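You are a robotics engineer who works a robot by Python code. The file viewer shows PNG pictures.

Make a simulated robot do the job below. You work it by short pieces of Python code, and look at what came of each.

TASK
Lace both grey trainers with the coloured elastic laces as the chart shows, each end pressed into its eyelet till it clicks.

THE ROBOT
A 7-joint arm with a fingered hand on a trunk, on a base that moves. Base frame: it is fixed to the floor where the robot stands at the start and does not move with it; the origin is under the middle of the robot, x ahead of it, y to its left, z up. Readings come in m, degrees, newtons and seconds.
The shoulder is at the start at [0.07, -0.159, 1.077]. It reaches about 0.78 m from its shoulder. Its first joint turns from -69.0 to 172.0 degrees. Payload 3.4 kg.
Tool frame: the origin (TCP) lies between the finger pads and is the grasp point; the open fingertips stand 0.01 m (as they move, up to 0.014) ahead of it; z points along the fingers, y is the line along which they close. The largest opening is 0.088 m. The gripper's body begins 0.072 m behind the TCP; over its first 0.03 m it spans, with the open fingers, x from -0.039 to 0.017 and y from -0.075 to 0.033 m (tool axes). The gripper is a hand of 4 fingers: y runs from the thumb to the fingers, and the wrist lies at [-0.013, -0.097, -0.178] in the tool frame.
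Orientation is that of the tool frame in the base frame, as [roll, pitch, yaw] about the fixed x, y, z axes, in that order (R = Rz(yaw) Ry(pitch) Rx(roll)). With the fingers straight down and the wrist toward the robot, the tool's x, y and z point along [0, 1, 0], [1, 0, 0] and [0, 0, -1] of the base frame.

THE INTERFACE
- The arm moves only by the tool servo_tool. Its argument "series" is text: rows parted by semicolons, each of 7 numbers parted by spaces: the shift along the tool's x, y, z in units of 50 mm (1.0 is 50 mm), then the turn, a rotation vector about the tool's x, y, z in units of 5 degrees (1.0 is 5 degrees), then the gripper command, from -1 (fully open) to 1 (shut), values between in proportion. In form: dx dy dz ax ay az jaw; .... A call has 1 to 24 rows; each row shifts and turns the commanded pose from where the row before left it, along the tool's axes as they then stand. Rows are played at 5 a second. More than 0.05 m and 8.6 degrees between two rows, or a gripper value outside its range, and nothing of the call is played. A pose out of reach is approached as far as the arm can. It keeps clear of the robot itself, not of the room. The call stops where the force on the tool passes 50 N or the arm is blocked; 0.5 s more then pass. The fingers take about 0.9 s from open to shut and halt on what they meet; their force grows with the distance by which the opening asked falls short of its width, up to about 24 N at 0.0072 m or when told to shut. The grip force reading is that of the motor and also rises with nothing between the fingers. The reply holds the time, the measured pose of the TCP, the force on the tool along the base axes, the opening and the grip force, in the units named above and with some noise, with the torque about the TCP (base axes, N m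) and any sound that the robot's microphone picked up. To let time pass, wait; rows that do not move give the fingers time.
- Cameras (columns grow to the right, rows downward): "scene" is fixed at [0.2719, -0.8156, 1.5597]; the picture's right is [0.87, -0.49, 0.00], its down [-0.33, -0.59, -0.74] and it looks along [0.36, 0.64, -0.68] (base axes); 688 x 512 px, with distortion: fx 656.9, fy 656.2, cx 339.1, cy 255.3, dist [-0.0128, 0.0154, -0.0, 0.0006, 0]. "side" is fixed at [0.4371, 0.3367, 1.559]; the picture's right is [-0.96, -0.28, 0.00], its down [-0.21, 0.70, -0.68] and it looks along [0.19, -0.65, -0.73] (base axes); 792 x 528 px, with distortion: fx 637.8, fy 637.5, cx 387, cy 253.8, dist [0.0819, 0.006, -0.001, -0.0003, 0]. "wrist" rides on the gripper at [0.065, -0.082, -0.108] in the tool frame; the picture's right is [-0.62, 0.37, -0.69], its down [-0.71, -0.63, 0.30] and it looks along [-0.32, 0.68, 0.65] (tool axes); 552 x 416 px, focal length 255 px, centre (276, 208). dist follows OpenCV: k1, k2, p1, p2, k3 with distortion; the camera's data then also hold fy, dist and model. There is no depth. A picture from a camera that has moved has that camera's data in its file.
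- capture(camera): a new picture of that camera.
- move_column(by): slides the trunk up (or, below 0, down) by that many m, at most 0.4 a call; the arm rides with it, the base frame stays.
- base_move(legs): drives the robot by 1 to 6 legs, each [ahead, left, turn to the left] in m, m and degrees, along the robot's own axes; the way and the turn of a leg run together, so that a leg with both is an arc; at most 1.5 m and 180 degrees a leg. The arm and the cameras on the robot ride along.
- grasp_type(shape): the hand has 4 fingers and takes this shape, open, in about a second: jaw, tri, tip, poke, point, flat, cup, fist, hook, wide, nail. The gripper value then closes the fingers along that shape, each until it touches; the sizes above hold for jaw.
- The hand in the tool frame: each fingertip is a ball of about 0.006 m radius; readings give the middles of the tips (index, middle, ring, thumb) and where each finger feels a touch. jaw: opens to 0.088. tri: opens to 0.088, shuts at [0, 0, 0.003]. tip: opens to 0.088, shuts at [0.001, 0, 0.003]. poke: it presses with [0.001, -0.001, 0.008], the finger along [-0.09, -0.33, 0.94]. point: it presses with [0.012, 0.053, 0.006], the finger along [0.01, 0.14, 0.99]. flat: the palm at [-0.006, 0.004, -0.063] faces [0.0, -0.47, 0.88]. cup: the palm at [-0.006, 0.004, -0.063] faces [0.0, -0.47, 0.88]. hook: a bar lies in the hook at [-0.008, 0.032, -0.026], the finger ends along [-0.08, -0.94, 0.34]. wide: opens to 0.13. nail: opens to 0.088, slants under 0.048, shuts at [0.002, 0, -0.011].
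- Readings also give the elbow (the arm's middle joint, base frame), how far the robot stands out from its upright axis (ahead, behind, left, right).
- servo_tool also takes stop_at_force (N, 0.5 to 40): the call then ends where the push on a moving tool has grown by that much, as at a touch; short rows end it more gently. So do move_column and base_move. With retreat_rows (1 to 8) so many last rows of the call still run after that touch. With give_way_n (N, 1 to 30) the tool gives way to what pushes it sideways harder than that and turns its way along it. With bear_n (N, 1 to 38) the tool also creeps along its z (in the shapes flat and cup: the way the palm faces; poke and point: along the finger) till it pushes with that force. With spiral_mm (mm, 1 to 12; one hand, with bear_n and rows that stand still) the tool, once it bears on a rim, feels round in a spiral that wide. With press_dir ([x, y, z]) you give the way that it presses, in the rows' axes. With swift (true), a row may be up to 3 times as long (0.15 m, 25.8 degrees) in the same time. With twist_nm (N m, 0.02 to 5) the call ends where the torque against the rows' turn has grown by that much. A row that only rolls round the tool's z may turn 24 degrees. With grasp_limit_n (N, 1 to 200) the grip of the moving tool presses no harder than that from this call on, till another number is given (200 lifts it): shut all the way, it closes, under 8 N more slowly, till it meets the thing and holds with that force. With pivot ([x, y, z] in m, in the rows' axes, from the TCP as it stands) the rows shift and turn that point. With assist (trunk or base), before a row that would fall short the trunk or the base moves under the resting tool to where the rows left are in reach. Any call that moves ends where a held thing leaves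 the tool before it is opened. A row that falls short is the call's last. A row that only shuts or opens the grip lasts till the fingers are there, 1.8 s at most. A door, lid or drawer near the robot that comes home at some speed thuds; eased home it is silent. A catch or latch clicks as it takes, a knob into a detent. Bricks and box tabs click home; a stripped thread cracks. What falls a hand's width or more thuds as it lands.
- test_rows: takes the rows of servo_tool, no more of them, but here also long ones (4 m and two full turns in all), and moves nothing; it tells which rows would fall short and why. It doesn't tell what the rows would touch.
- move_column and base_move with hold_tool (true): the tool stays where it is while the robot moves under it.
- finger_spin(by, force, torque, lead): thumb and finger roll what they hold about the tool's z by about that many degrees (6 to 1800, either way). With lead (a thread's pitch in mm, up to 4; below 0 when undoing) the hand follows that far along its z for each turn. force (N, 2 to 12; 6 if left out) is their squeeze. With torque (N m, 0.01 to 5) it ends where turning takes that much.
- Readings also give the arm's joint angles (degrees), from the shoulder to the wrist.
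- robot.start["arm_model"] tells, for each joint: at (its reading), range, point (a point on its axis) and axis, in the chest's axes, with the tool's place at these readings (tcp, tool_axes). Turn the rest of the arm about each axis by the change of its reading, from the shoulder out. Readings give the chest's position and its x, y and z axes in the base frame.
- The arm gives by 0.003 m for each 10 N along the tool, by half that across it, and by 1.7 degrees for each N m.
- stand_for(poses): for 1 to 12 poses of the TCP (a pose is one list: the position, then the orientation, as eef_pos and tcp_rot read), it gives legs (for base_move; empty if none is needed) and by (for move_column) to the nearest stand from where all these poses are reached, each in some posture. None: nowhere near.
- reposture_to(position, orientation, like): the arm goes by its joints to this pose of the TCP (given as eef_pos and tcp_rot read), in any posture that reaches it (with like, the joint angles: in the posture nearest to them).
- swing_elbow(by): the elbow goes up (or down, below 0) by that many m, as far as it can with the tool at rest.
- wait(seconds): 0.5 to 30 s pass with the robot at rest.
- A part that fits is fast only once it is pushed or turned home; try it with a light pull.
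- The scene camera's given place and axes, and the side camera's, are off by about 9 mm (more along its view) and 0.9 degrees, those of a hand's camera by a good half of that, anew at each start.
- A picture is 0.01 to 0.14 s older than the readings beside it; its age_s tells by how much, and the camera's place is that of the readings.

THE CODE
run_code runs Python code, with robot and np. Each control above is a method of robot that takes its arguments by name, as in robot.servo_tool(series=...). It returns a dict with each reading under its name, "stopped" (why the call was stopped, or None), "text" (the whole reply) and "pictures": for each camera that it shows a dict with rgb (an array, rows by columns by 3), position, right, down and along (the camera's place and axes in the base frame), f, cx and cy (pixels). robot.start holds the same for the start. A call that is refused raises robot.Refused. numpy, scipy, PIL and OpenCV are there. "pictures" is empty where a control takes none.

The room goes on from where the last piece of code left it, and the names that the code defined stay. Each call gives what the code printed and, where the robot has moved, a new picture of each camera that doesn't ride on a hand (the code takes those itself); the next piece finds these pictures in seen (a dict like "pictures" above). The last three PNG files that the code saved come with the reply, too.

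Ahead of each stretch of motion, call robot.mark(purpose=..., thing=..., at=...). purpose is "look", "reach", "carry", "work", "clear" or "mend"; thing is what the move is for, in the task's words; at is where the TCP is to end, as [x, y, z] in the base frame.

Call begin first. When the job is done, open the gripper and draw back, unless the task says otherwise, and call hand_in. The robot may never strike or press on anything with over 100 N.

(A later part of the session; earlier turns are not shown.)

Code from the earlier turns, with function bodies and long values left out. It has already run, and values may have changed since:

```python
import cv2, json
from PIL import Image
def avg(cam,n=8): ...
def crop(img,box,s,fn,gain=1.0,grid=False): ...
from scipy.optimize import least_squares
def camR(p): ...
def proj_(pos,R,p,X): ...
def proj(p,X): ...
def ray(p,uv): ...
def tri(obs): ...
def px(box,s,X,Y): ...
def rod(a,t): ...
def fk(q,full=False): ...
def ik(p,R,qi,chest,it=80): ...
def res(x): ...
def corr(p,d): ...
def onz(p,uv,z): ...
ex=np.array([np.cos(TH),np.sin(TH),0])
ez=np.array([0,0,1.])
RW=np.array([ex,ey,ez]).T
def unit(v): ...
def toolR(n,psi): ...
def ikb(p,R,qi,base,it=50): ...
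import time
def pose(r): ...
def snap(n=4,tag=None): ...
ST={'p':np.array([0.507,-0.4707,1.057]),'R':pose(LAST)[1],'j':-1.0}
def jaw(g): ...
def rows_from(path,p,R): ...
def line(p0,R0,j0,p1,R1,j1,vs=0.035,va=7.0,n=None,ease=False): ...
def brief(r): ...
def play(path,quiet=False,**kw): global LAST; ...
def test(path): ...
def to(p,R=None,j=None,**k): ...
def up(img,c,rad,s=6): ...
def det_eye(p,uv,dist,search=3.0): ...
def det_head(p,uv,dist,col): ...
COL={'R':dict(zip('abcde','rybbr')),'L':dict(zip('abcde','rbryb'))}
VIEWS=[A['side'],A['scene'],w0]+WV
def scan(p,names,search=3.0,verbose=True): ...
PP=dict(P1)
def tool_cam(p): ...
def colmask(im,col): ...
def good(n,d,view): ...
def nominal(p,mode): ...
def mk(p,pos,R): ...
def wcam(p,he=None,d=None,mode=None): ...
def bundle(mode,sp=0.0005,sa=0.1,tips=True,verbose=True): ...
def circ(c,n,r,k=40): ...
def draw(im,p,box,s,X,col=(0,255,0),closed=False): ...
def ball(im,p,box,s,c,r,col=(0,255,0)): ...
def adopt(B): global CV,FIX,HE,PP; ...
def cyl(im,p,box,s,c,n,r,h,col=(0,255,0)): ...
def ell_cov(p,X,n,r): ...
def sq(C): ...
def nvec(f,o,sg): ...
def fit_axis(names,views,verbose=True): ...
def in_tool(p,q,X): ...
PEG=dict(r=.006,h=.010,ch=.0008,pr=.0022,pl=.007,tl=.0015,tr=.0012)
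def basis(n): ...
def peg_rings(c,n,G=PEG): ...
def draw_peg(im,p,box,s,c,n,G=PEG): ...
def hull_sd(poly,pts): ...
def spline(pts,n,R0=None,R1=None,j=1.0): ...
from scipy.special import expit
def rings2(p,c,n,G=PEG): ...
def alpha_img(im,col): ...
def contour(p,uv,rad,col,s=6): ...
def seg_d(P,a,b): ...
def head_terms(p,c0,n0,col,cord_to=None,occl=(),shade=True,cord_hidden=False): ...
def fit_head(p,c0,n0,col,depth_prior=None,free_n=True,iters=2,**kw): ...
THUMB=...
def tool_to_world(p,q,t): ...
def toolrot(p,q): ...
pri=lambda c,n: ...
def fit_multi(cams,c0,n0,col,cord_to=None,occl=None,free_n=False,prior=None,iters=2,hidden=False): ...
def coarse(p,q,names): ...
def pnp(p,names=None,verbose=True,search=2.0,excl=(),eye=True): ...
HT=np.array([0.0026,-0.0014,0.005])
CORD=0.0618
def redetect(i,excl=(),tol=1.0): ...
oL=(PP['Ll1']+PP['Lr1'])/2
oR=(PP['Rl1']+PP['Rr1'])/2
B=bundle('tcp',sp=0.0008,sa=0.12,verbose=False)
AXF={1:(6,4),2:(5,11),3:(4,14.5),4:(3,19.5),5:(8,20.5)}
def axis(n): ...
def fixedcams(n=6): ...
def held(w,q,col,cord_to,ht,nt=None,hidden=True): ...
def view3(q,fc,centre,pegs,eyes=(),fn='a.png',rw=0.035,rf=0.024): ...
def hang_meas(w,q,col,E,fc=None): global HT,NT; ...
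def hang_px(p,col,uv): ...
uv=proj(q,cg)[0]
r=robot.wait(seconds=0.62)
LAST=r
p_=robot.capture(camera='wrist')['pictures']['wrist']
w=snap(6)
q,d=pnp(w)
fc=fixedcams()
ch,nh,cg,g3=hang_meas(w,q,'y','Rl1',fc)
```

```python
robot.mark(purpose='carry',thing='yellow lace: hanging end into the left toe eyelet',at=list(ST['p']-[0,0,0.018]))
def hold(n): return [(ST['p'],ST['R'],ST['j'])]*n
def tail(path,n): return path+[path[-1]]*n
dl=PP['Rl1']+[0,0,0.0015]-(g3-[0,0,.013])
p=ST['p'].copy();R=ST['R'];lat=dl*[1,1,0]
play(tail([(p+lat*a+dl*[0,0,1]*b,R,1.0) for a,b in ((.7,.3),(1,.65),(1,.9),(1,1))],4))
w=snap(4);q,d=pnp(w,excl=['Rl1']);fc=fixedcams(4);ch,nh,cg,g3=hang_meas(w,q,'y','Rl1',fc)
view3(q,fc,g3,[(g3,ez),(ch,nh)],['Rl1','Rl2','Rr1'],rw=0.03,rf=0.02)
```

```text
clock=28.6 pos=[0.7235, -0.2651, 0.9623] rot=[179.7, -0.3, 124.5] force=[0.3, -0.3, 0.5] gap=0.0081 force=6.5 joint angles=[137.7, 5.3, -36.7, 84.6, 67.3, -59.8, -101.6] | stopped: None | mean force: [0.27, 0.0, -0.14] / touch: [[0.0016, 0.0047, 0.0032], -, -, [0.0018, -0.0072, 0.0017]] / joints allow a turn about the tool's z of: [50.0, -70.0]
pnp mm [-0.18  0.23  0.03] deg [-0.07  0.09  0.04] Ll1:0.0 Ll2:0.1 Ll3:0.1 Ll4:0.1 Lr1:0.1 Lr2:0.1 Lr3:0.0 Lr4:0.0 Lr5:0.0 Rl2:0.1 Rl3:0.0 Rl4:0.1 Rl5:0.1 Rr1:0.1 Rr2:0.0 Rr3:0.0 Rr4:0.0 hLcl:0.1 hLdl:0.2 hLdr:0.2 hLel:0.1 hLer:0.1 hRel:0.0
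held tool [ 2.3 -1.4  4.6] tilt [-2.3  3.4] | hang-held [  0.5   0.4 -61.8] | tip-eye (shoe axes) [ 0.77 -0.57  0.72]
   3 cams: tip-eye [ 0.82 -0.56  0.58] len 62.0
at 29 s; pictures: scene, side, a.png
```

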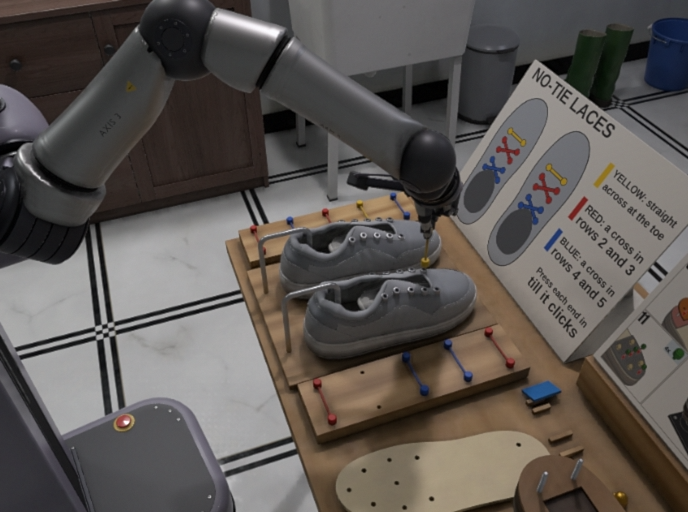

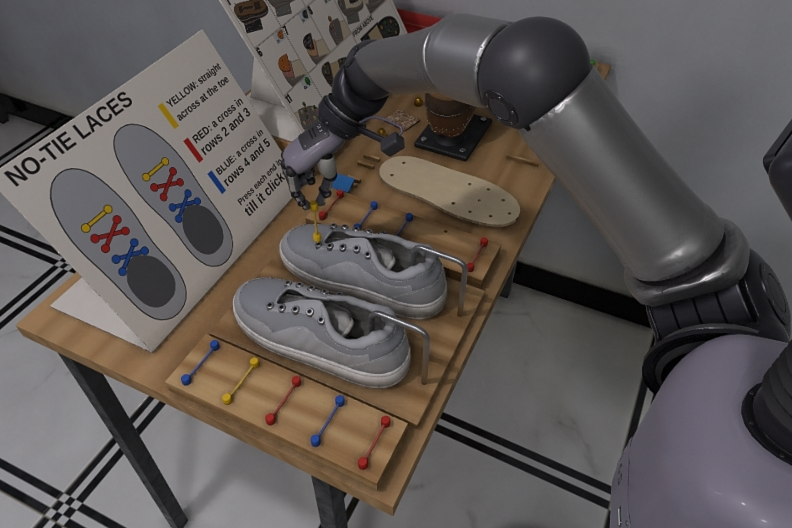

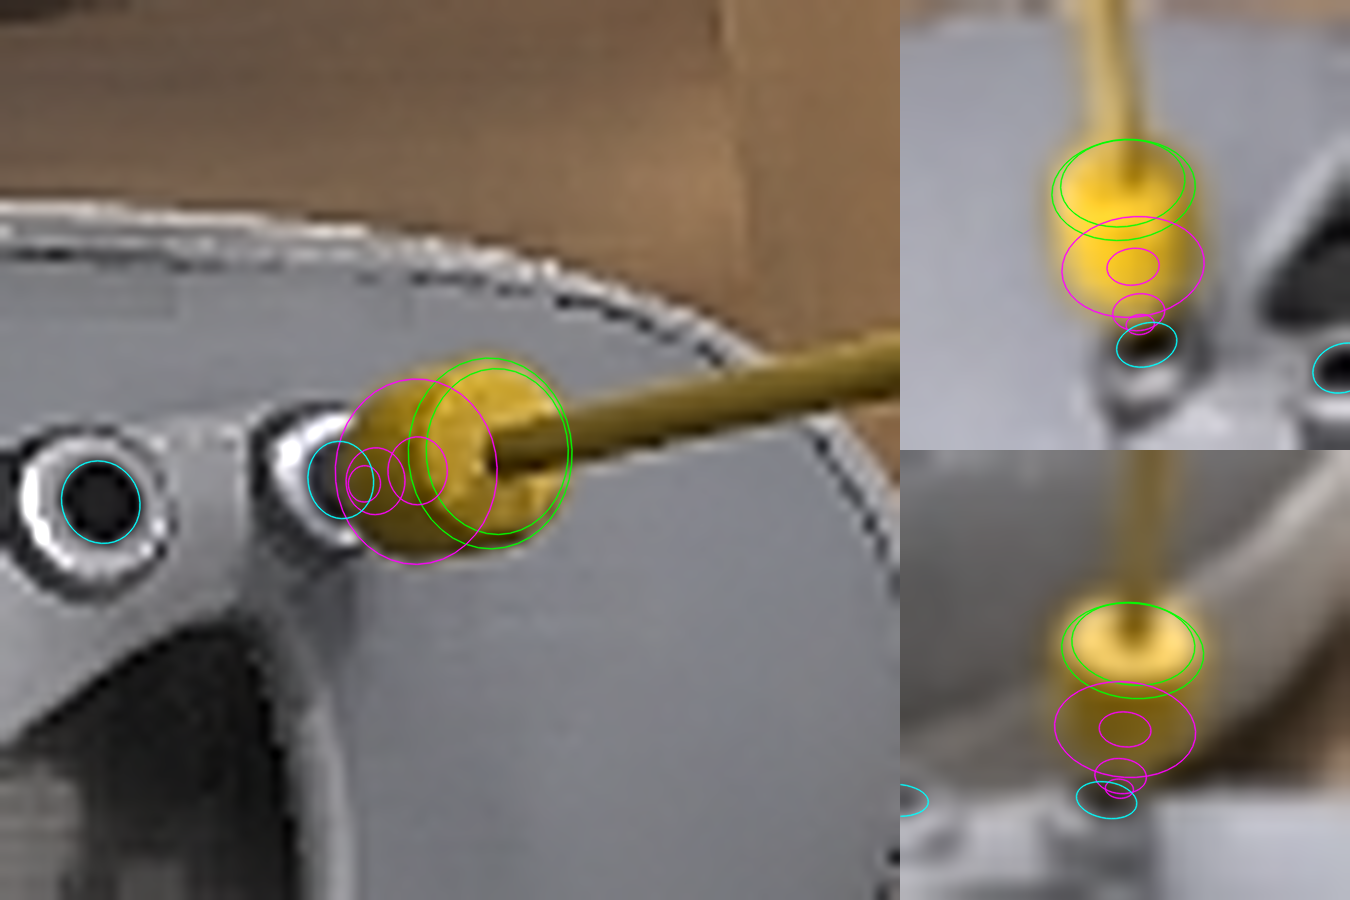

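```python
lat=(PP['Rl1']-(0.4*g3+0.6*ch))*[1,1,0];print(lat*1000)
p=ST['p'].copy();R=ST['R']
play(tail([(p+lat-[0,0,z/1000],R,1.0) for z in (0,0.3,0.8,1.6,2.6,4,5.5,7,8)],2))
w=snap(4);q,d=pnp(w,excl=['Rl1']);fc=fixedcams(4)
ch,nh,HT,NT=held(w,q,'y',None,HT)
g3,n3,bi,fs=fit_multi([q]+fc,g3-[0,0,.006],ez,'y',cord_to=ch,free_n=True,iters=3)
print('tip-eye',(g3-n3*.013-PP['Rl1'])@RW*1000,'axis',np.degrees(n3@RW),'len',np.linalg.norm(g3-ch),(ch-PP['Rl1'])@RW*1000)
view3(q,fc,g3,[(g3,n3),(ch,nh)],['Rl1','Rl2','Rr1'],rw=0.03,rf=0.02)
```

```text
[-0.3757  0.9563 -0.    ]
clock=31.1 pos=[0.7232, -0.2628, 0.9548] rot=[179.7, -0.3, 124.5] force=[0.8, 0.0, 0.1] gap=0.0081 force=7.3 joint angles=[137.5, 5.4, -35.9, 85.6, 67.8, -58.6, -102.6] | stopped: None | mean force: [-0.17, 0.48, 0.21] / touch: [[0.0022, 0.0051, 0.0029], -, -, [0.0016, -0.0072, 0.0024]] / joints allow a turn about the tool's z of: [50.0, -70.0]
pnp mm [-0.95  0.17 -0.34] deg [-0.11  0.08  0.03] Ll1:0.1 Ll2:0.1 Ll3:0.1 Ll4:0.2 Lr1:0.1 Lr2:0.0 Lr3:0.0 Lr4:0.1 Lr5:0.1 Rl2:0.0 Rl3:0.1 Rl4:0.1 Rl5:0.1 Rr1:0.1 Rr2:0.0 Rr3:0.1 Rr4:0.0 hLcl:0.1 hLdl:0.2 hLdr:0.9 hLel:0.3 hLer:0.0 hRel:0.0
tip-eye [ 4.0174  8.9211 -0.8538] axis [-21.2601 -29.4356  44.3211] len 0.058514552910244225 [-1.1089  0.9298 67.7014]
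at 32 s; pictures: scene, side, a.png
```

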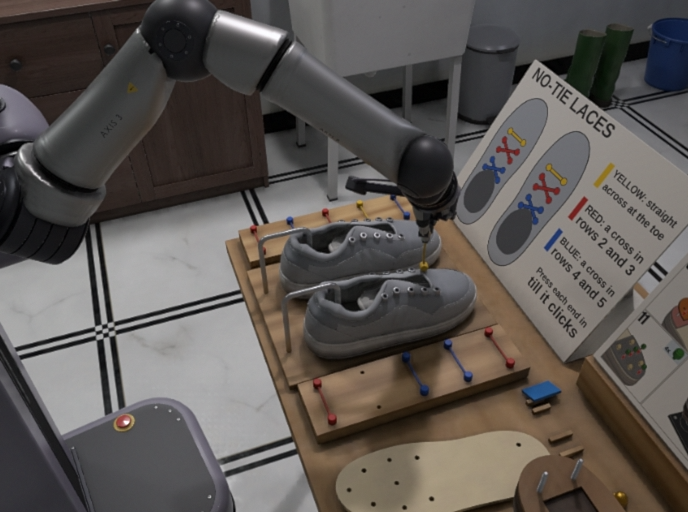

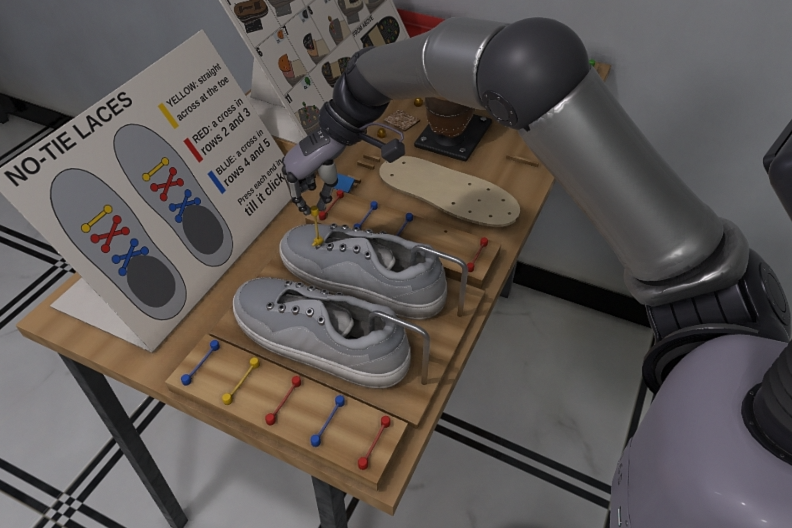

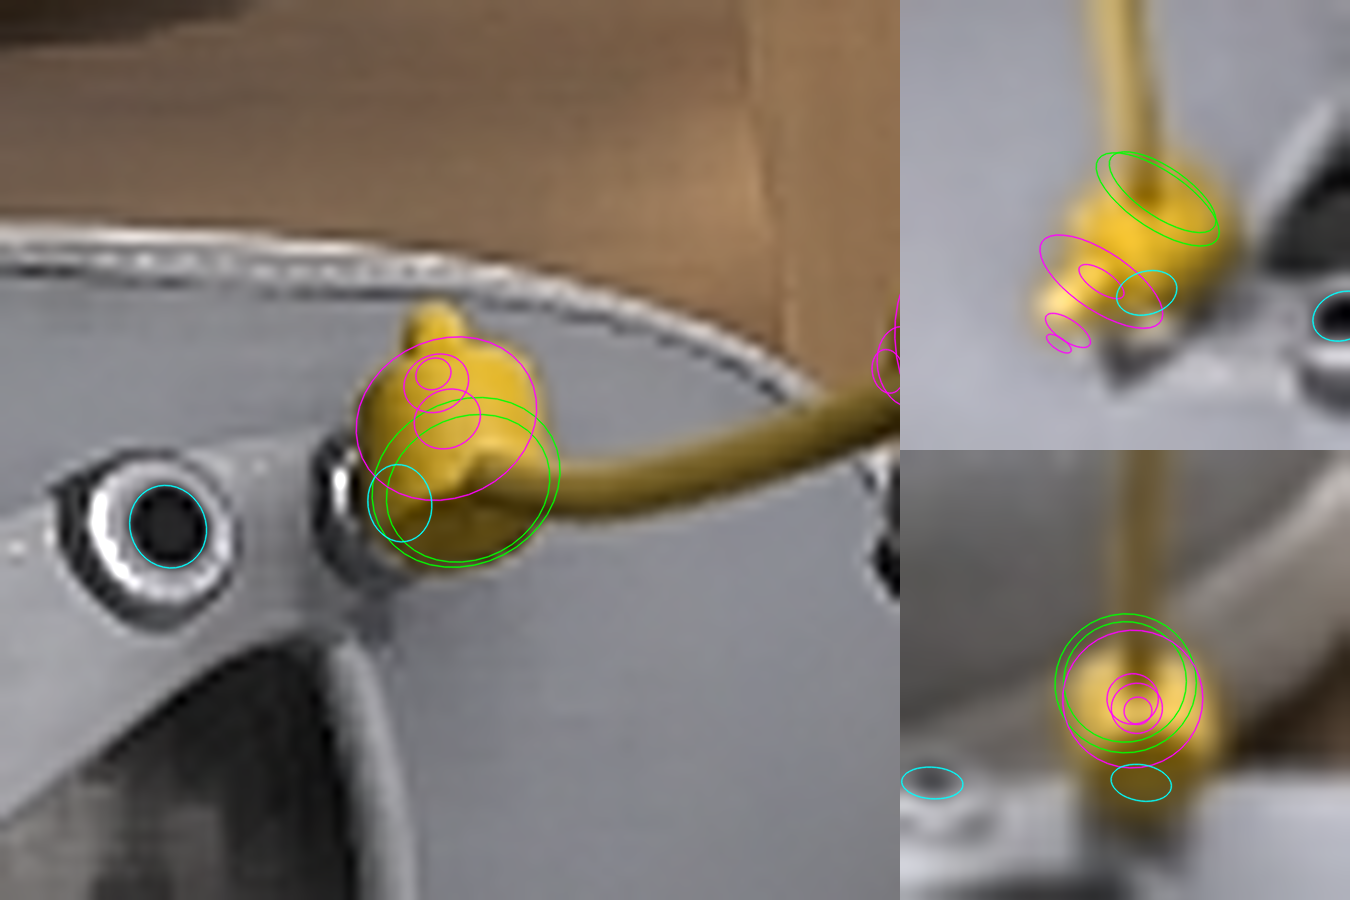

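```python
robot.mark(purpose='mend',thing='yellow lace: hanging end slid off its eyelet',at=list(ST['p']+[0,0,0.011]))
def column(by):
    global LAST
    r=robot.move_column(by=by);LAST=r;ST['p']=ST['p']+[0,0,by];brief(r);return r
def wait(s=1.0):
    global LAST
    LAST=robot.wait(seconds=s);return LAST
column(0.011);wait(1.5)
w=snap(4);q,d=pnp(w,excl=['Rl1']);fc=fixedcams(4);ch,nh,cg,g3=hang_meas(w,q,'y','Rl1',fc);print('held-eye',(ch-PP['Rl1'])@RW*1000, LAST['chest position'])
view3(q,fc,g3,[(g3,ez),(ch,nh)],['Rl1','Rl2','Rr1'],rw=0.03,rf=0.02)
```

```text
clock=32.9 pos=[0.7228, -0.2636, 0.9664] rot=[179.8, -0.3, 124.5] force=[0.1, 0.0, -0.3] gap=0.0081 force=7.0 joint angles=[136.8, 4.8, -36.8, 85.5, 69.0, -59.4, -103.1] | stopped: None | touch: [[0.0019, 0.0047, 0.0025], -, -, [0.0016, -0.0075, 0.0019]]
pnp mm [-0.48  0.36 -1.62] deg [-0.07  0.08  0.05] Ll1:0.1 Ll2:0.2 Ll3:0.2 Ll4:0.1 Ll5:0.1 Lr1:0.0 Lr2:0.1 Lr3:0.0 Lr4:0.1 Lr5:0.1 Rl2:0.0 Rl3:0.1 Rl4:0.1 Rl5:0.1 Rr1:0.1 Rr2:0.0 Rr3:0.0 Rr4:0.1 hLcl:0.1 hLdl:0.2 hLdr:0.2 hLel:0.1 hLer:0.0 hRel:0.1
held tool [ 2.2 -1.3  4.7] tilt [-2.7  3.1] | hang-held [  0.1  -0.2 -61.8] | tip-eye (shoe axes) [-0.57  0.51  3.56]
   3 cams: tip-eye [-0.83  0.48  3.97] len 61.4
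held-eye [-0.732   0.677  78.3775] [0.1798, 0.047, 1.0886]
at 34 s; pictures: scene, side, a.png
```

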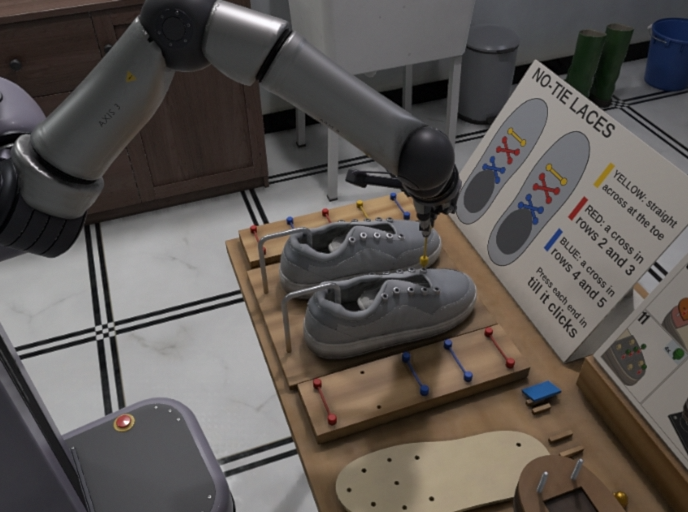

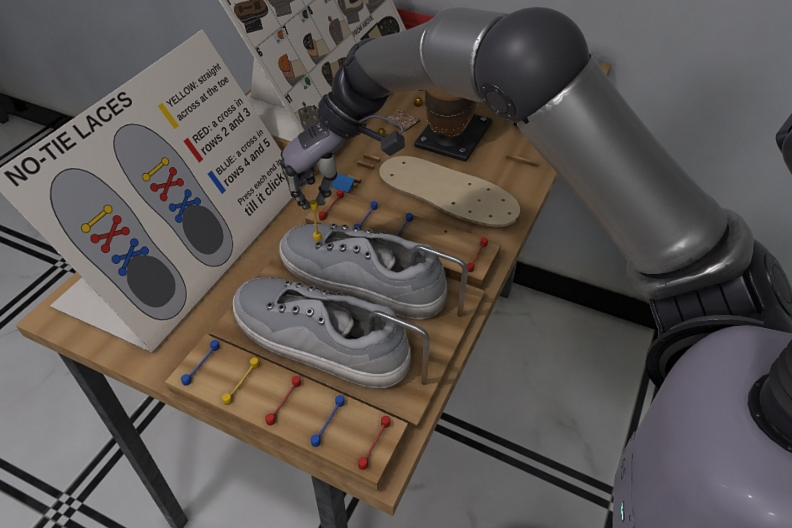

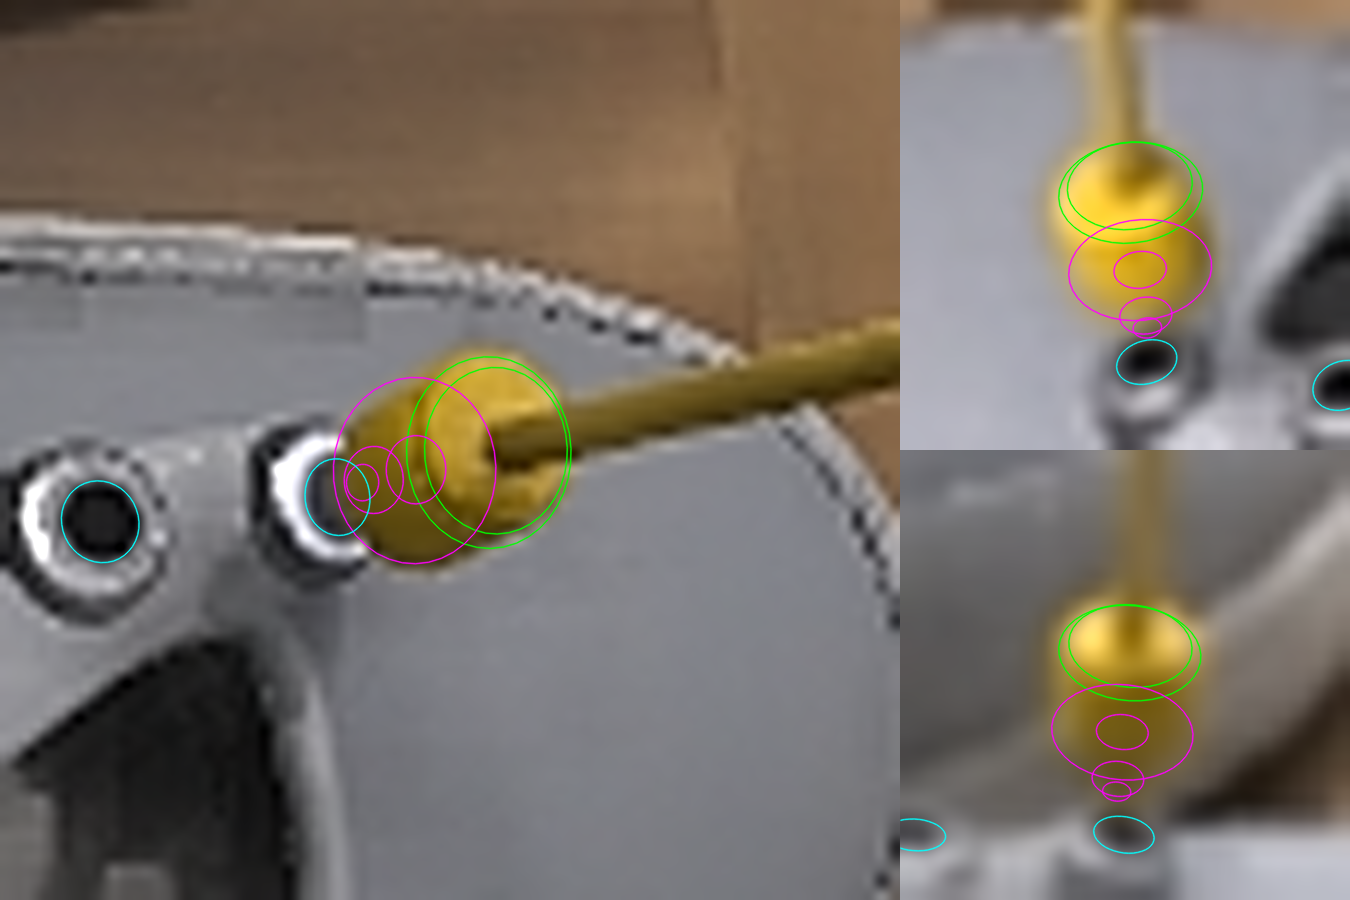

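```python
def hang_full(w,q,col,E,c0,fc=None):
    global HT,NT
    ch,nh,HT,NT=held(w,q,col,None,HT)
    cg,ng,bi,fs=fit_multi([q]+(fc or []),ch-[0,0,CORD] if c0 is None else c0,ez,col,cord_to=ch,free_n=True,prior=None if fc else (lambda c,n:[(ch[2]-c[2]-CORD)/0.0003]))
    print('held-eye',np.round((ch-PP[E])@RW*1000,2),'centre-eye',np.round((cg-PP[E])@RW*1000,2),'tilt',np.round(np.degrees((ng@RW)[:2]),1),'tip',np.round((cg-ng*.013-PP[E])@RW*1000,2),'len',round(1000*np.linalg.norm(cg-ch),1))
    return ch,nh,cg,ng
fr=[]
for i in range(5):
    if i: wait(0.7)
    w=snap(2);q,d=pnp(w,excl=['Rl1'],verbose=False);hang_full(w,q,'y','Rl1',None);fr.append(crop(w['rgb'],(192,258,228,294),8,None,1.5))
Image.fromarray(np.hstack(fr)).save('a.png')
```

```text
held-eye [-0.76  0.7  78.4 ] centre-eye [-0.56  0.53 16.58] tilt [-1.8  8.4] tip [-0.15 -1.36  3.73] len 61.8
held-eye [-0.75  0.69 78.34] centre-eye [-0.51  0.55 16.53] tilt [-0.6  9.2] tip [-0.37 -1.54  3.7 ] len 61.8
held-eye [-0.72  0.65 78.3 ] centre-eye [-0.53  0.54 16.49] tilt [-1.6  8.4] tip [-0.17 -1.36  3.63] len 61.8
held-eye [-0.74  0.68 78.34] centre-eye [-0.55  0.52 16.53] tilt [-3.   7.6] tip [ 0.13 -1.2   3.66] len 61.8
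held-eye [-0.75  0.68 78.35] centre-eye [-0.52  0.54 16.53] tilt [-0.5  9.2] tip [-0.41 -1.54  3.7 ] len 61.8
at 37 s; pictures: scene, side, a.png
```

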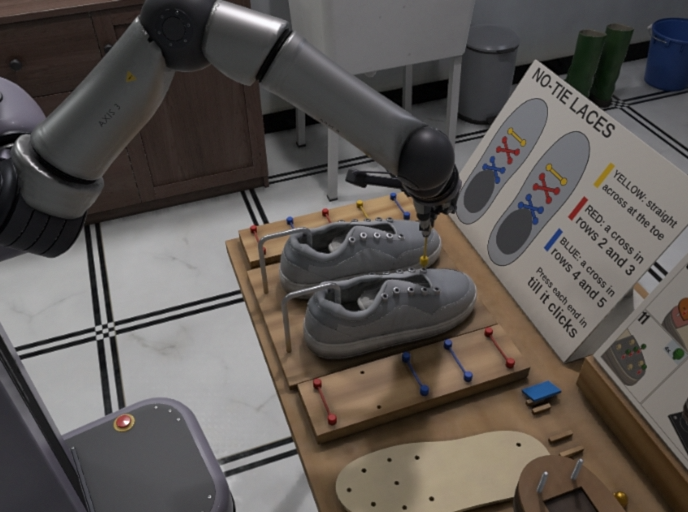

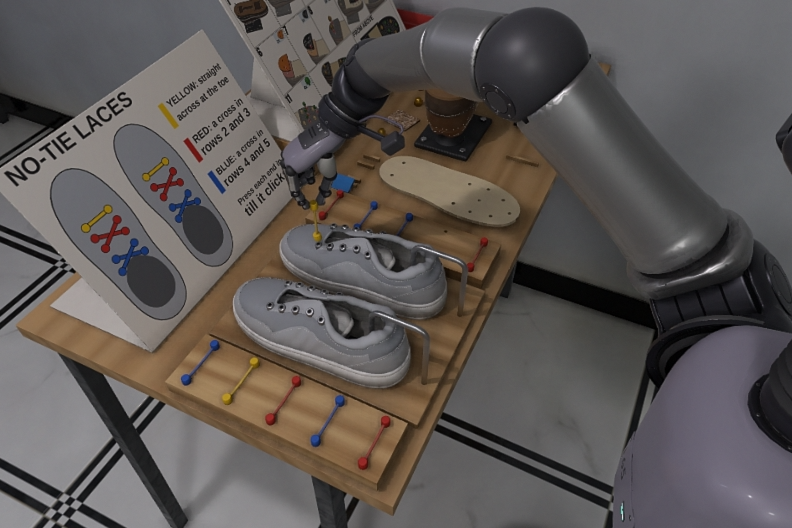

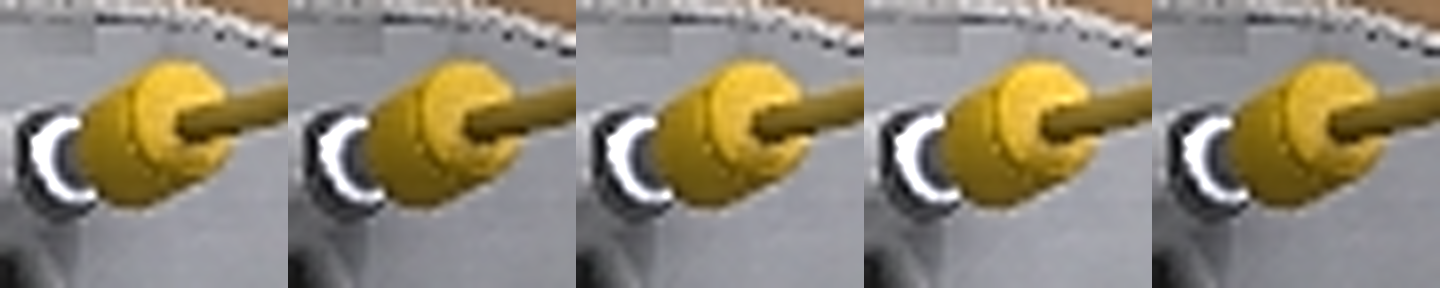

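```python
G0=dict(PEG)
sets=[(5,'hRbl'),(5,'hRar'),(5,'hRcl'),(5,'hRcr'),(4,'hRbl'),(4,'hRbr'),(4,'hRar'),(7,'hRel')]
fs=[];
for vi,n_ in sets:
    oth=n_[:3]+('r' if n_[3]=='l' else 'l')
    fs.append(head_terms(CV[vi],PP[n_],ez,COL['R'][n_[2]],cord_to=PP[oth]-[0,0,.008],cord_hidden=True))
def g(x):
    PEG.update(r=x[0]/1000,h=x[1]/1000,ch=x[2]/1000);r=[]
    for k,((vi,n_),f) in enumerate(zip(sets,fs)):
        y=x[3+4*k:7+4*k];r+=[f(PP[n_]+y[:3]/1000,ez,y[3]),y[:3]/0.4,[y[3]/0.3]]
    return np.concatenate(r)
s=least_squares(g,np.r_[6,10,.8,np.zeros(4*len(sets))],loss='soft_l1',max_nfev=20);print(s.x[:3],s.x[3:].reshape(-1,4))
PEG.update(G0)
w=snap(12);q,d=pnp(w,excl=['Rl1'],verbose=False);fc=fixedcams(16)
crop(VIEWS[5]['rgb'],(160,188,200,224),30,'b.png',1.8)
view3(q,fc,cg if False else PP['Rl1']+[0,0,.014],[],[],rw=0.016,rf=0.016)
```

```text
[5.8961 9.5918 0.9583] [[ 0.2447 -0.1694 -0.0963  0.1958]
 [ 0.1483 -0.2725  0.0314 -0.0409]
 [ 0.0457  0.1081  0.1172 -0.4054]
 [ 0.0507 -0.1584  0.1758 -0.2434]
 [ 0.0009  0.0692  0.0023  0.1975]
 [-0.1108 -0.2284  0.0981  0.5818]
 [ 0.1307  0.0587  0.0502 -0.0638]
 [ 0.3335  0.1141  0.096  -0.1225]]
at 37 s; pictures: b.png, a.png
```

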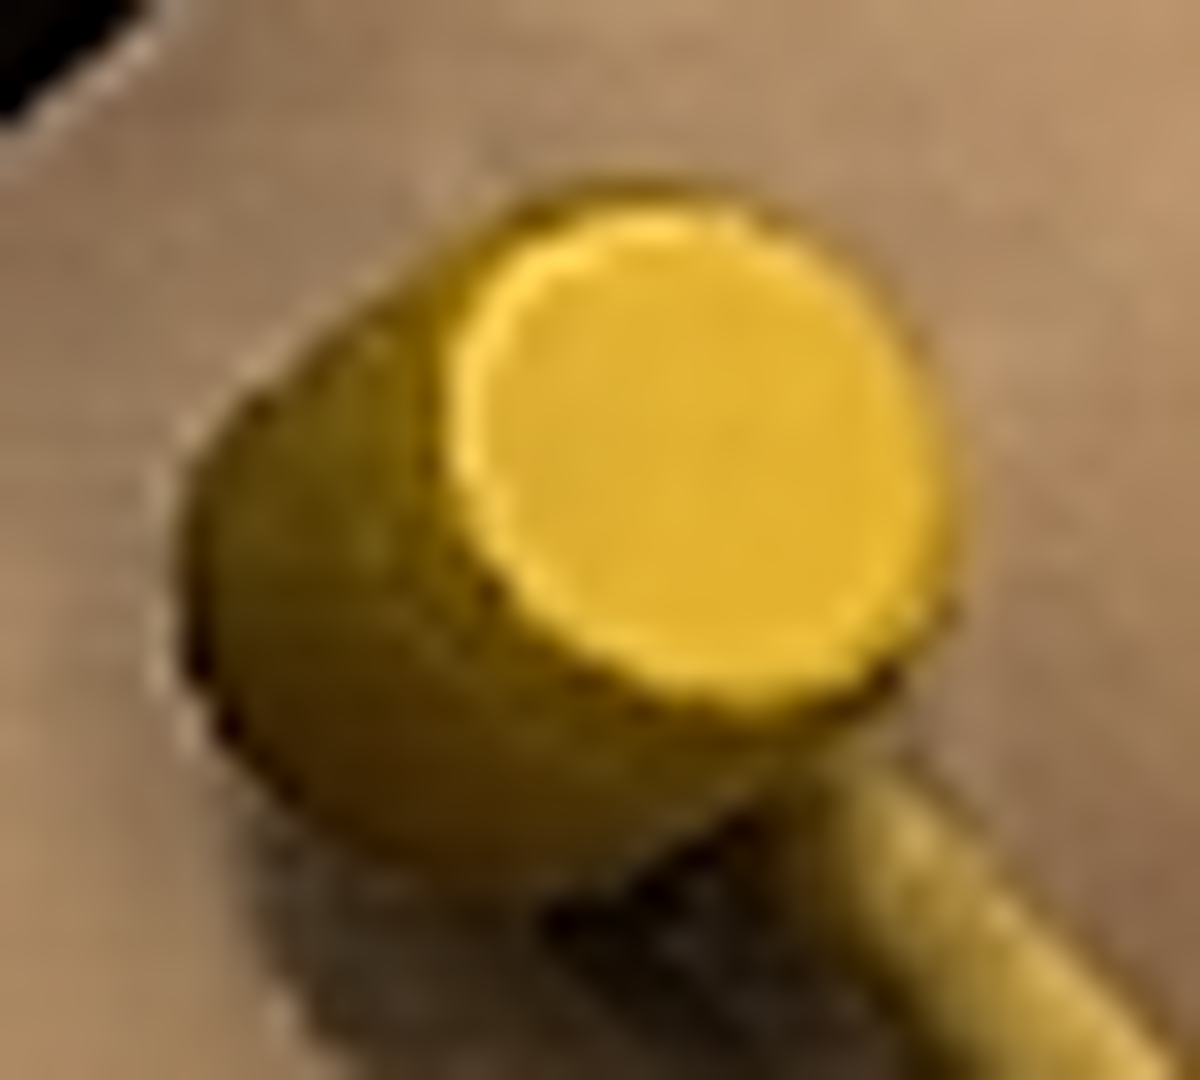

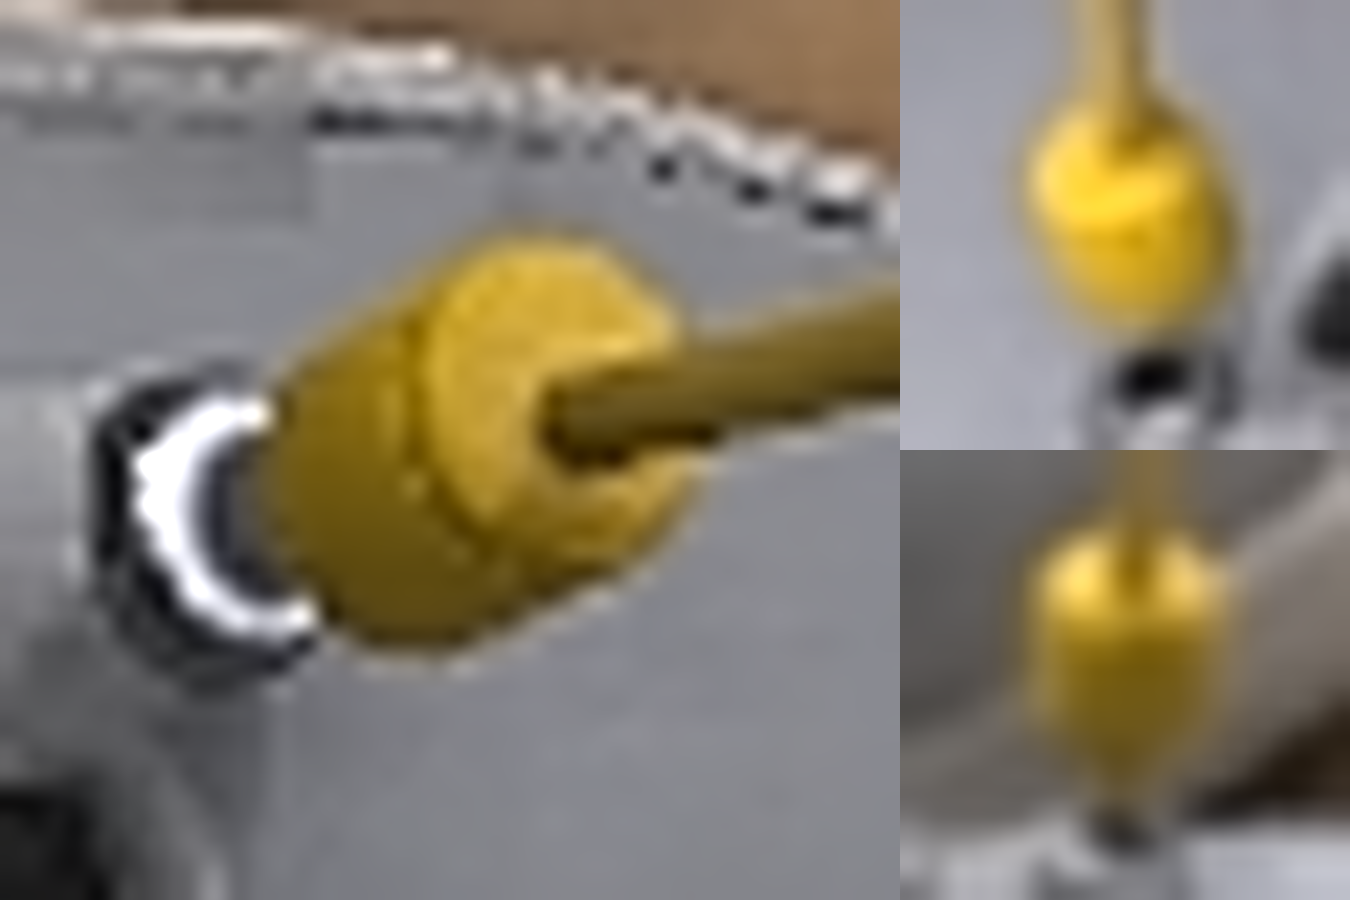

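```python
PEG.update(r=.0059,h=.0098,ch=.001,pl=.008)
_T=np.linspace(0,2*np.pi,32,endpoint=False);_CS=np.c_[np.cos(_T),np.sin(_T)]
def rings_all(p,c,n,G=PEG):
    a,b,n=basis(n);h=G['h']/2;U=_CS@np.array([a,b])
    sp=[(h,G['r']-G['ch']),(h-G['ch'],G['r']),(-h,G['r']),(-h,G['pr']),(-h-G['pl']+G['tl'],G['pr']),(-h-G['pl'],G['tr'])]
    X=np.concatenate([c+n*z+U*r for z,r in sp])
    if '_R' not in p or p.get('_key')!=tuple(p['along']): p['_R']=camR(p);p['_key']=tuple(p['along'])
    return proj_(np.array(p['position']),p['_R'],p,X).reshape(6,-1,2)
def head_terms(p,c0,n0,col,cord_to=None,occl=(),shade=True,cord_hidden=False,pin=True):
    uv=proj(p,c0)[0];dist=((c0-p['position'])@camR(p))[2];k=p['f']/dist;fixed='dist' in p
    pts,pix=contour(p,uv,int(k*0.016+3),col)
    if pts is None: return None
    def sil(Rg,P):
        s=hull_sd(Rg[:3].reshape(-1,2),P)
        return np.minimum(s,hull_sd(Rg[3:].reshape(-1,2),P)) if pin else s
    Rg=rings_all(p,c0,n0);keep=np.abs(sil(Rg,pts))<max(k*0.002,1.5)
    pc=pix+0.5;kp=hull_sd(Rg[:3].reshape(-1,2),pc)<0.5
    if cord_to is not None:
        for ct in np.atleast_2d(cord_to):
            b=proj(p,ct)[0];keep&=seg_d(pts,uv,b)>k*0.0022+1.0
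            if not cord_hidden: kp&=seg_d(pc,uv,b)>k*0.0018+0.6
    for poly in occl: keep&=hull_sd(poly,pts)>1.0;kp&=hull_sd(poly,pc)>1.0
    pts=pts[keep];pix=pix[kp];pc=pix+0.5
    if len(pts)<5: return None
    H,W=p['rgb'].shape[:2];L=p['rgb'][np.clip(pix[:,1],0,H-1),np.clip(pix[:,0],0,W-1)].sum(1);L=L/max(L.mean(),1) if len(L) else L
    bl=0.45 if fixed else 0.28
    def f(c,n,bias=0):
        Rg=rings_all(p,c,n);r=[(sil(Rg,pts)-bias)/0.3*0.6]
        if len(pc)>22:
            a0=expit(-hull_sd(Rg[0],pc)/bl);a1=expit(-hull_sd(Rg[:2].reshape(-1,2),pc)/bl)
            t=Rg[0].mean(0);ax=t-Rg[2].mean(0);ax/=np.linalg.norm(ax);dv=(pc-t)/(k*0.006);u=dv@[-ax[1],ax[0]];v=dv@ax;ph=np.arctan2(u,v)
            if fixed: Bm=[a0,a1-a0,(1-a1),(1-a1)*u,(1-a1)*u*u]
            else: Bm=[a0,a0*u,a0*v]+[(a1-a0)*g for g in (1,np.cos(ph),np.sin(ph),np.cos(2*ph),np.sin(2*ph))]+[(1-a1)*u**j for j in range(4)]
            Bm=np.array(Bm).T;co=np.linalg.solve(Bm.T@Bm+1e-3*np.eye(Bm.shape[1]),Bm.T@L);r.append((Bm@co-L)/0.05*0.6)
        return np.concatenate(r)
    f.pts=pts;return f
t=time.time()
ch,nh,cg,ng=hang_full(w,q,'y','Rl1',None);print(time.time()-t)
for cams in ([q]+fc,fc,[q,fc[0]],[q,fc[1]]):
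    c,n,bi,fs=fit_multi(cams,cg,nvec(3,10,1),'y',cord_to=ch,free_n=True,iters=3)
    print(np.round((c-PP['Rl1'])@RW*1000,2),np.round(np.degrees((n@RW)[:2]),1),'tip',np.round((c-n*.013-PP['Rl1'])@RW*1000,2),bi)
    if len(cams)==3: c3,n3=c,n
view3(q,fc,PP['Rl1']+[0,0,.014],[(c3,n3)],['Rl1'],rw=0.016,rf=0.016)
```

```text
held-eye [-0.91  0.72 78.63] centre-eye [-0.65  0.56 16.81] tilt [-0.9  9.2] tip [-0.45 -1.54  3.98] len 61.8
0.7288708686828613
[-0.81  0.55 17.07] [-0.7  9.8] tip [-0.64 -1.67  4.26] [-0.6414 -0.6337 -0.7442]
[-0.79  0.68 16.94] [ 0.4 13.8] tip [-0.87 -2.44  4.32] [-0.6579 -0.7343]
[-0.78  0.55 17.02] [-0.8  9.8] tip [-0.6  -1.68  4.21] [-0.6378 -0.6367]
[-0.85  0.54 17.14] [-0.9  9.2] tip [-0.66 -1.55  4.31] [-0.6371 -0.742 ]
at 37 s; pictures: a.png
```

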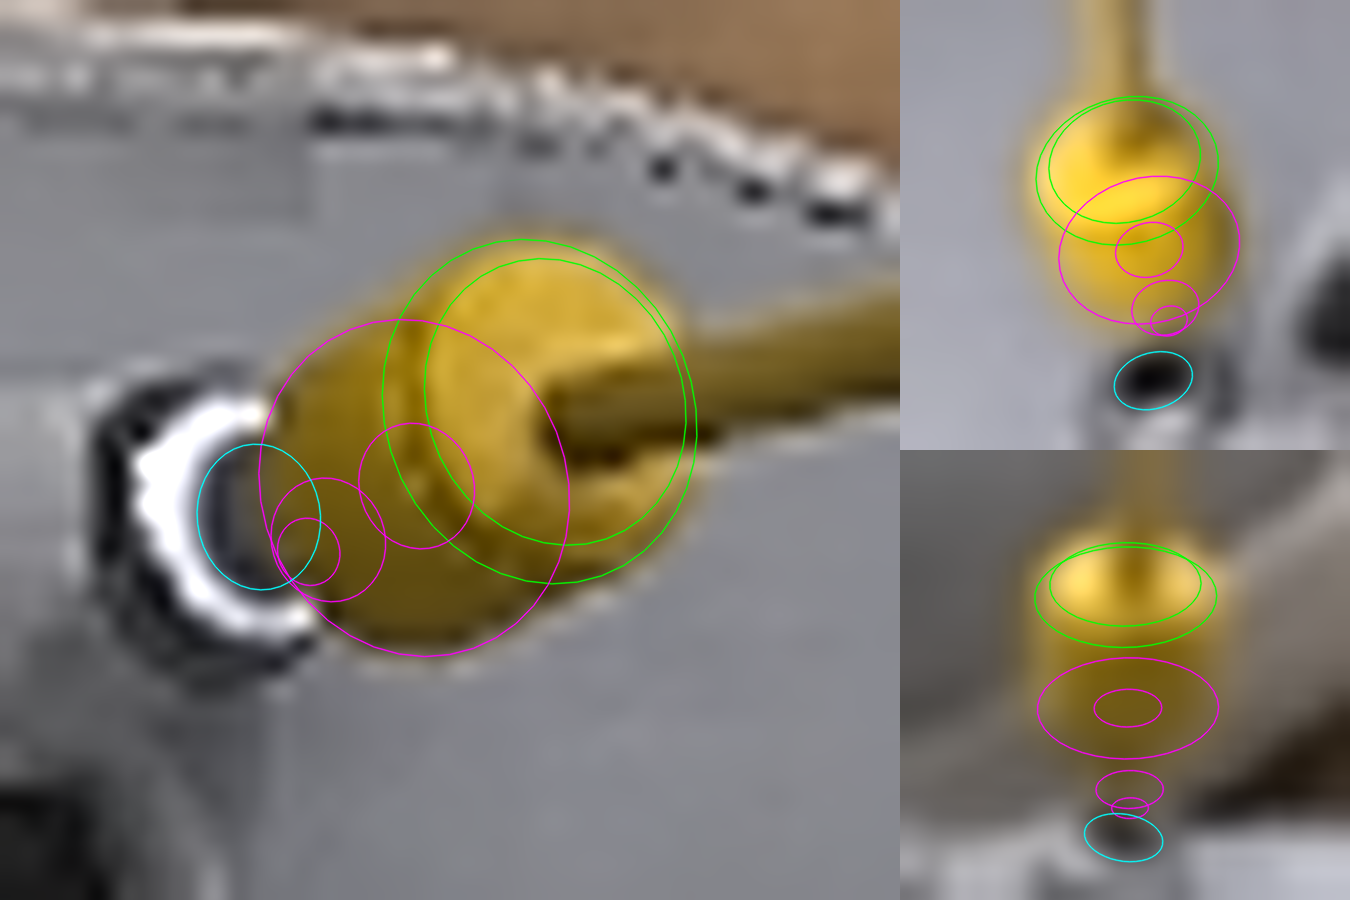

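```python
def nudge(d_shoe_mm,rows=2,still=3,**kw):
    p=ST['p'].copy();dv=RW@np.array(d_shoe_mm)/1000
    return play(tail([(p+dv*(i+1)/rows,ST['R'],ST['j']) for i in range(rows)],still),quiet=True,**kw)
def hm(col,E,n0=None,c0=None,fixed=True,show=False):
    global w,q,fc,ch,nh,cg,ng,HT,NT
    w=snap(4);q,d=pnp(w,excl=[E],verbose=False);fc=fixedcams(5) if fixed else []
    ch,nh,HT,NT=held(w,q,col,None,HT)
    cg,ng,bi,fs=fit_multi([q]+fc,ch-[0,0,CORD] if c0 is None else c0,ez if n0 is None else n0,col,cord_to=ch,free_n=True,iters=2,prior=None if fc else (lambda c,n:[(ch[2]-c[2]-CORD)/0.0003]))
    tip=(cg-ng*.013-PP[E])@RW*1000
    print('cmd',np.round((ST['p']-PP[E])@RW*1000,1),'rd',np.round((w['tcp']-PP[E])@RW*1000,1),'held',np.round((ch-PP[E])@RW*1000,2),'ctr',np.round((cg-PP[E])@RW*1000,2),'tilt',np.round(np.degrees((ng@RW)[:2]),1),'tip',np.round(tip,2),'len',round(1000*np.linalg.norm(cg-ch),1))
    if show: view3(q,fc,PP[E]+[0,0,.012],[(cg,ng)],[E],rw=0.022,rf=0.018)
    return tip
robot.mark(purpose='carry',thing='yellow lace: hanging end into the left toe eyelet',at=list(ST['p']-[0,0,0.01]))
tip=hm('y','Rl1',ng)
nudge([0.65,1.7,-2.5],2,5);tip=hm('y','Rl1',ng,show=True)
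```

```text
cmd [ 2.5 -1.6 80.6] rd [ 2.3 -0.3 84.7] held [-0.89  0.77 78.68] ctr [-0.77  0.54 17.  ] tilt [-0.9  9.4] tip [-0.57 -1.6   4.18] len 61.7
cmd [ 3.1  0.1 78.1] rd [ 4.3  1.1 80.7] held [-0.06  2.25 76.35] ctr [ 0.19  1.75 14.75] tilt [7.1 1.7] tip [-1.42  1.37  1.86] len 61.6
at 39 s; pictures: scene, side, a.png
```

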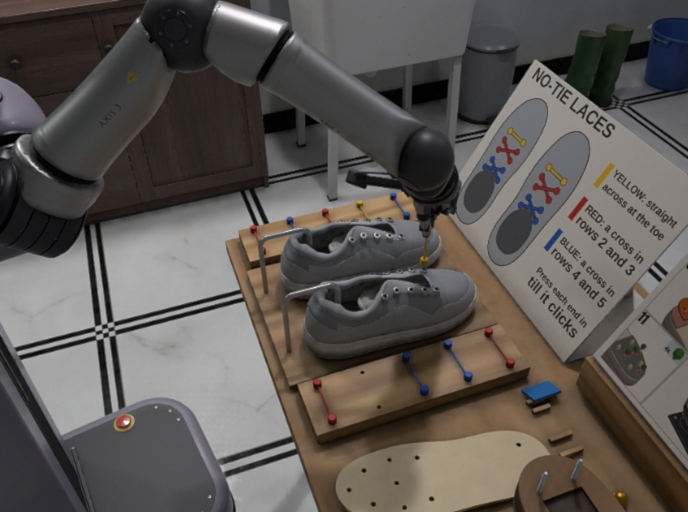

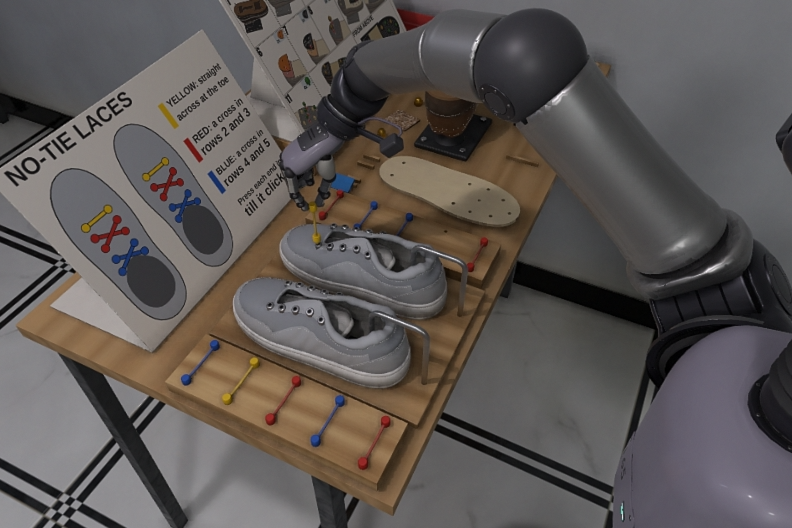

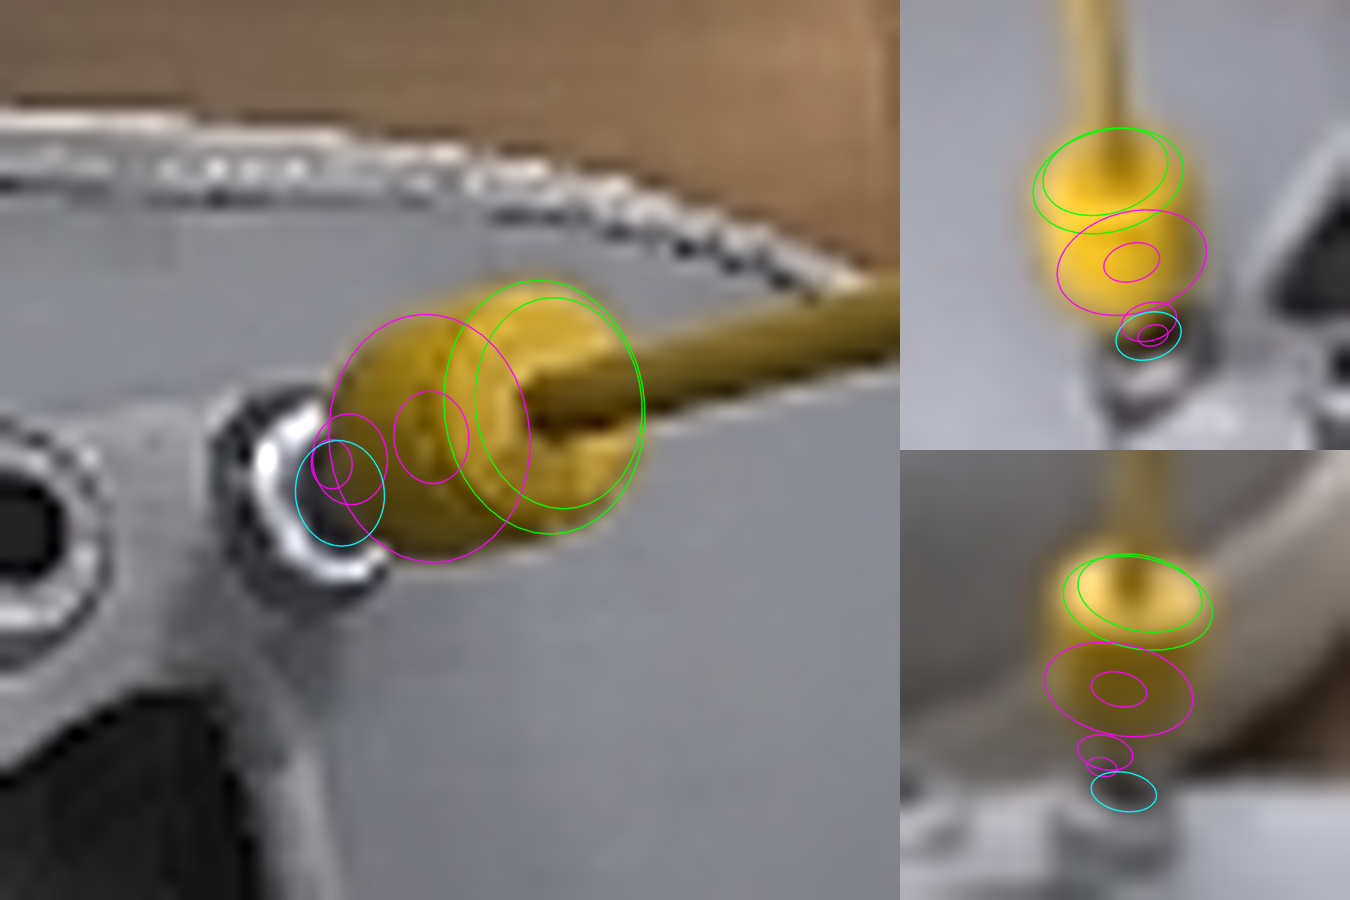

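```python
w=snap(10);q,d=pnp(w,excl=['Rl1'],verbose=False);fc=fixedcams(12)
for cams,nm_ in (([q]+fc,'all'),(fc,'fixed'),([q,fc[0]],'w+side'),([q,fc[1]],'w+scene')):
  for n0 in (nvec(-5,0,1),nvec(6,0,1)):
    c,n,bi,fs=fit_multi(cams,cg,n0,'y',cord_to=ch,free_n=True,iters=2)
    print(nm_,np.round((c-PP['Rl1'])@RW*1000,2),np.round(np.degrees((n@RW)[:2]),1),'tip',np.round((c-n*.013-PP['Rl1'])@RW*1000,2),[round(float((2*(np.sqrt(1+f(c,n,b)**2)-1)).sum())) for f,b in zip(fs,bi)])
view3(q,fc,PP['Rl1']+[0,0,.012],[],[],rw=0.016,rf=0.016)
```

```text
all [-0.1   1.76 14.79] [-3.2 -1.6] tip [0.61 2.12 1.82] [99, 22, 5]
all [ 0.17  1.77 14.9 ] [ 6.1 -0.8] tip [-1.21  1.96  1.98] [108, 13, 6]
fixed [-0.01  1.94 14.2 ] [5.8 2.7] tip [-1.31  1.33  1.28] [8, 6]
fixed [ 0.07  1.91 14.35] [9.4 0.3] tip [-2.06  1.84  1.53] [8, 7]
w+side [ 0.03  1.77 14.53] [-2.9 -1.5] tip [0.68 2.11 1.55] [100, 21]
w+side [ 0.19  1.77 14.85] [ 6.2 -0.9] tip [-1.21  1.96  1.92] [109, 13]
w+scene [-0.22  1.75 15.14] [-4.4 -1.7] tip [0.78 2.12 2.18] [98, 5]
w+scene [ 0.17  1.76 15.05] [ 5.  -1.1] tip [-0.97  2.01  2.1 ] [108, 6]
at 39 s; pictures: a.png
```

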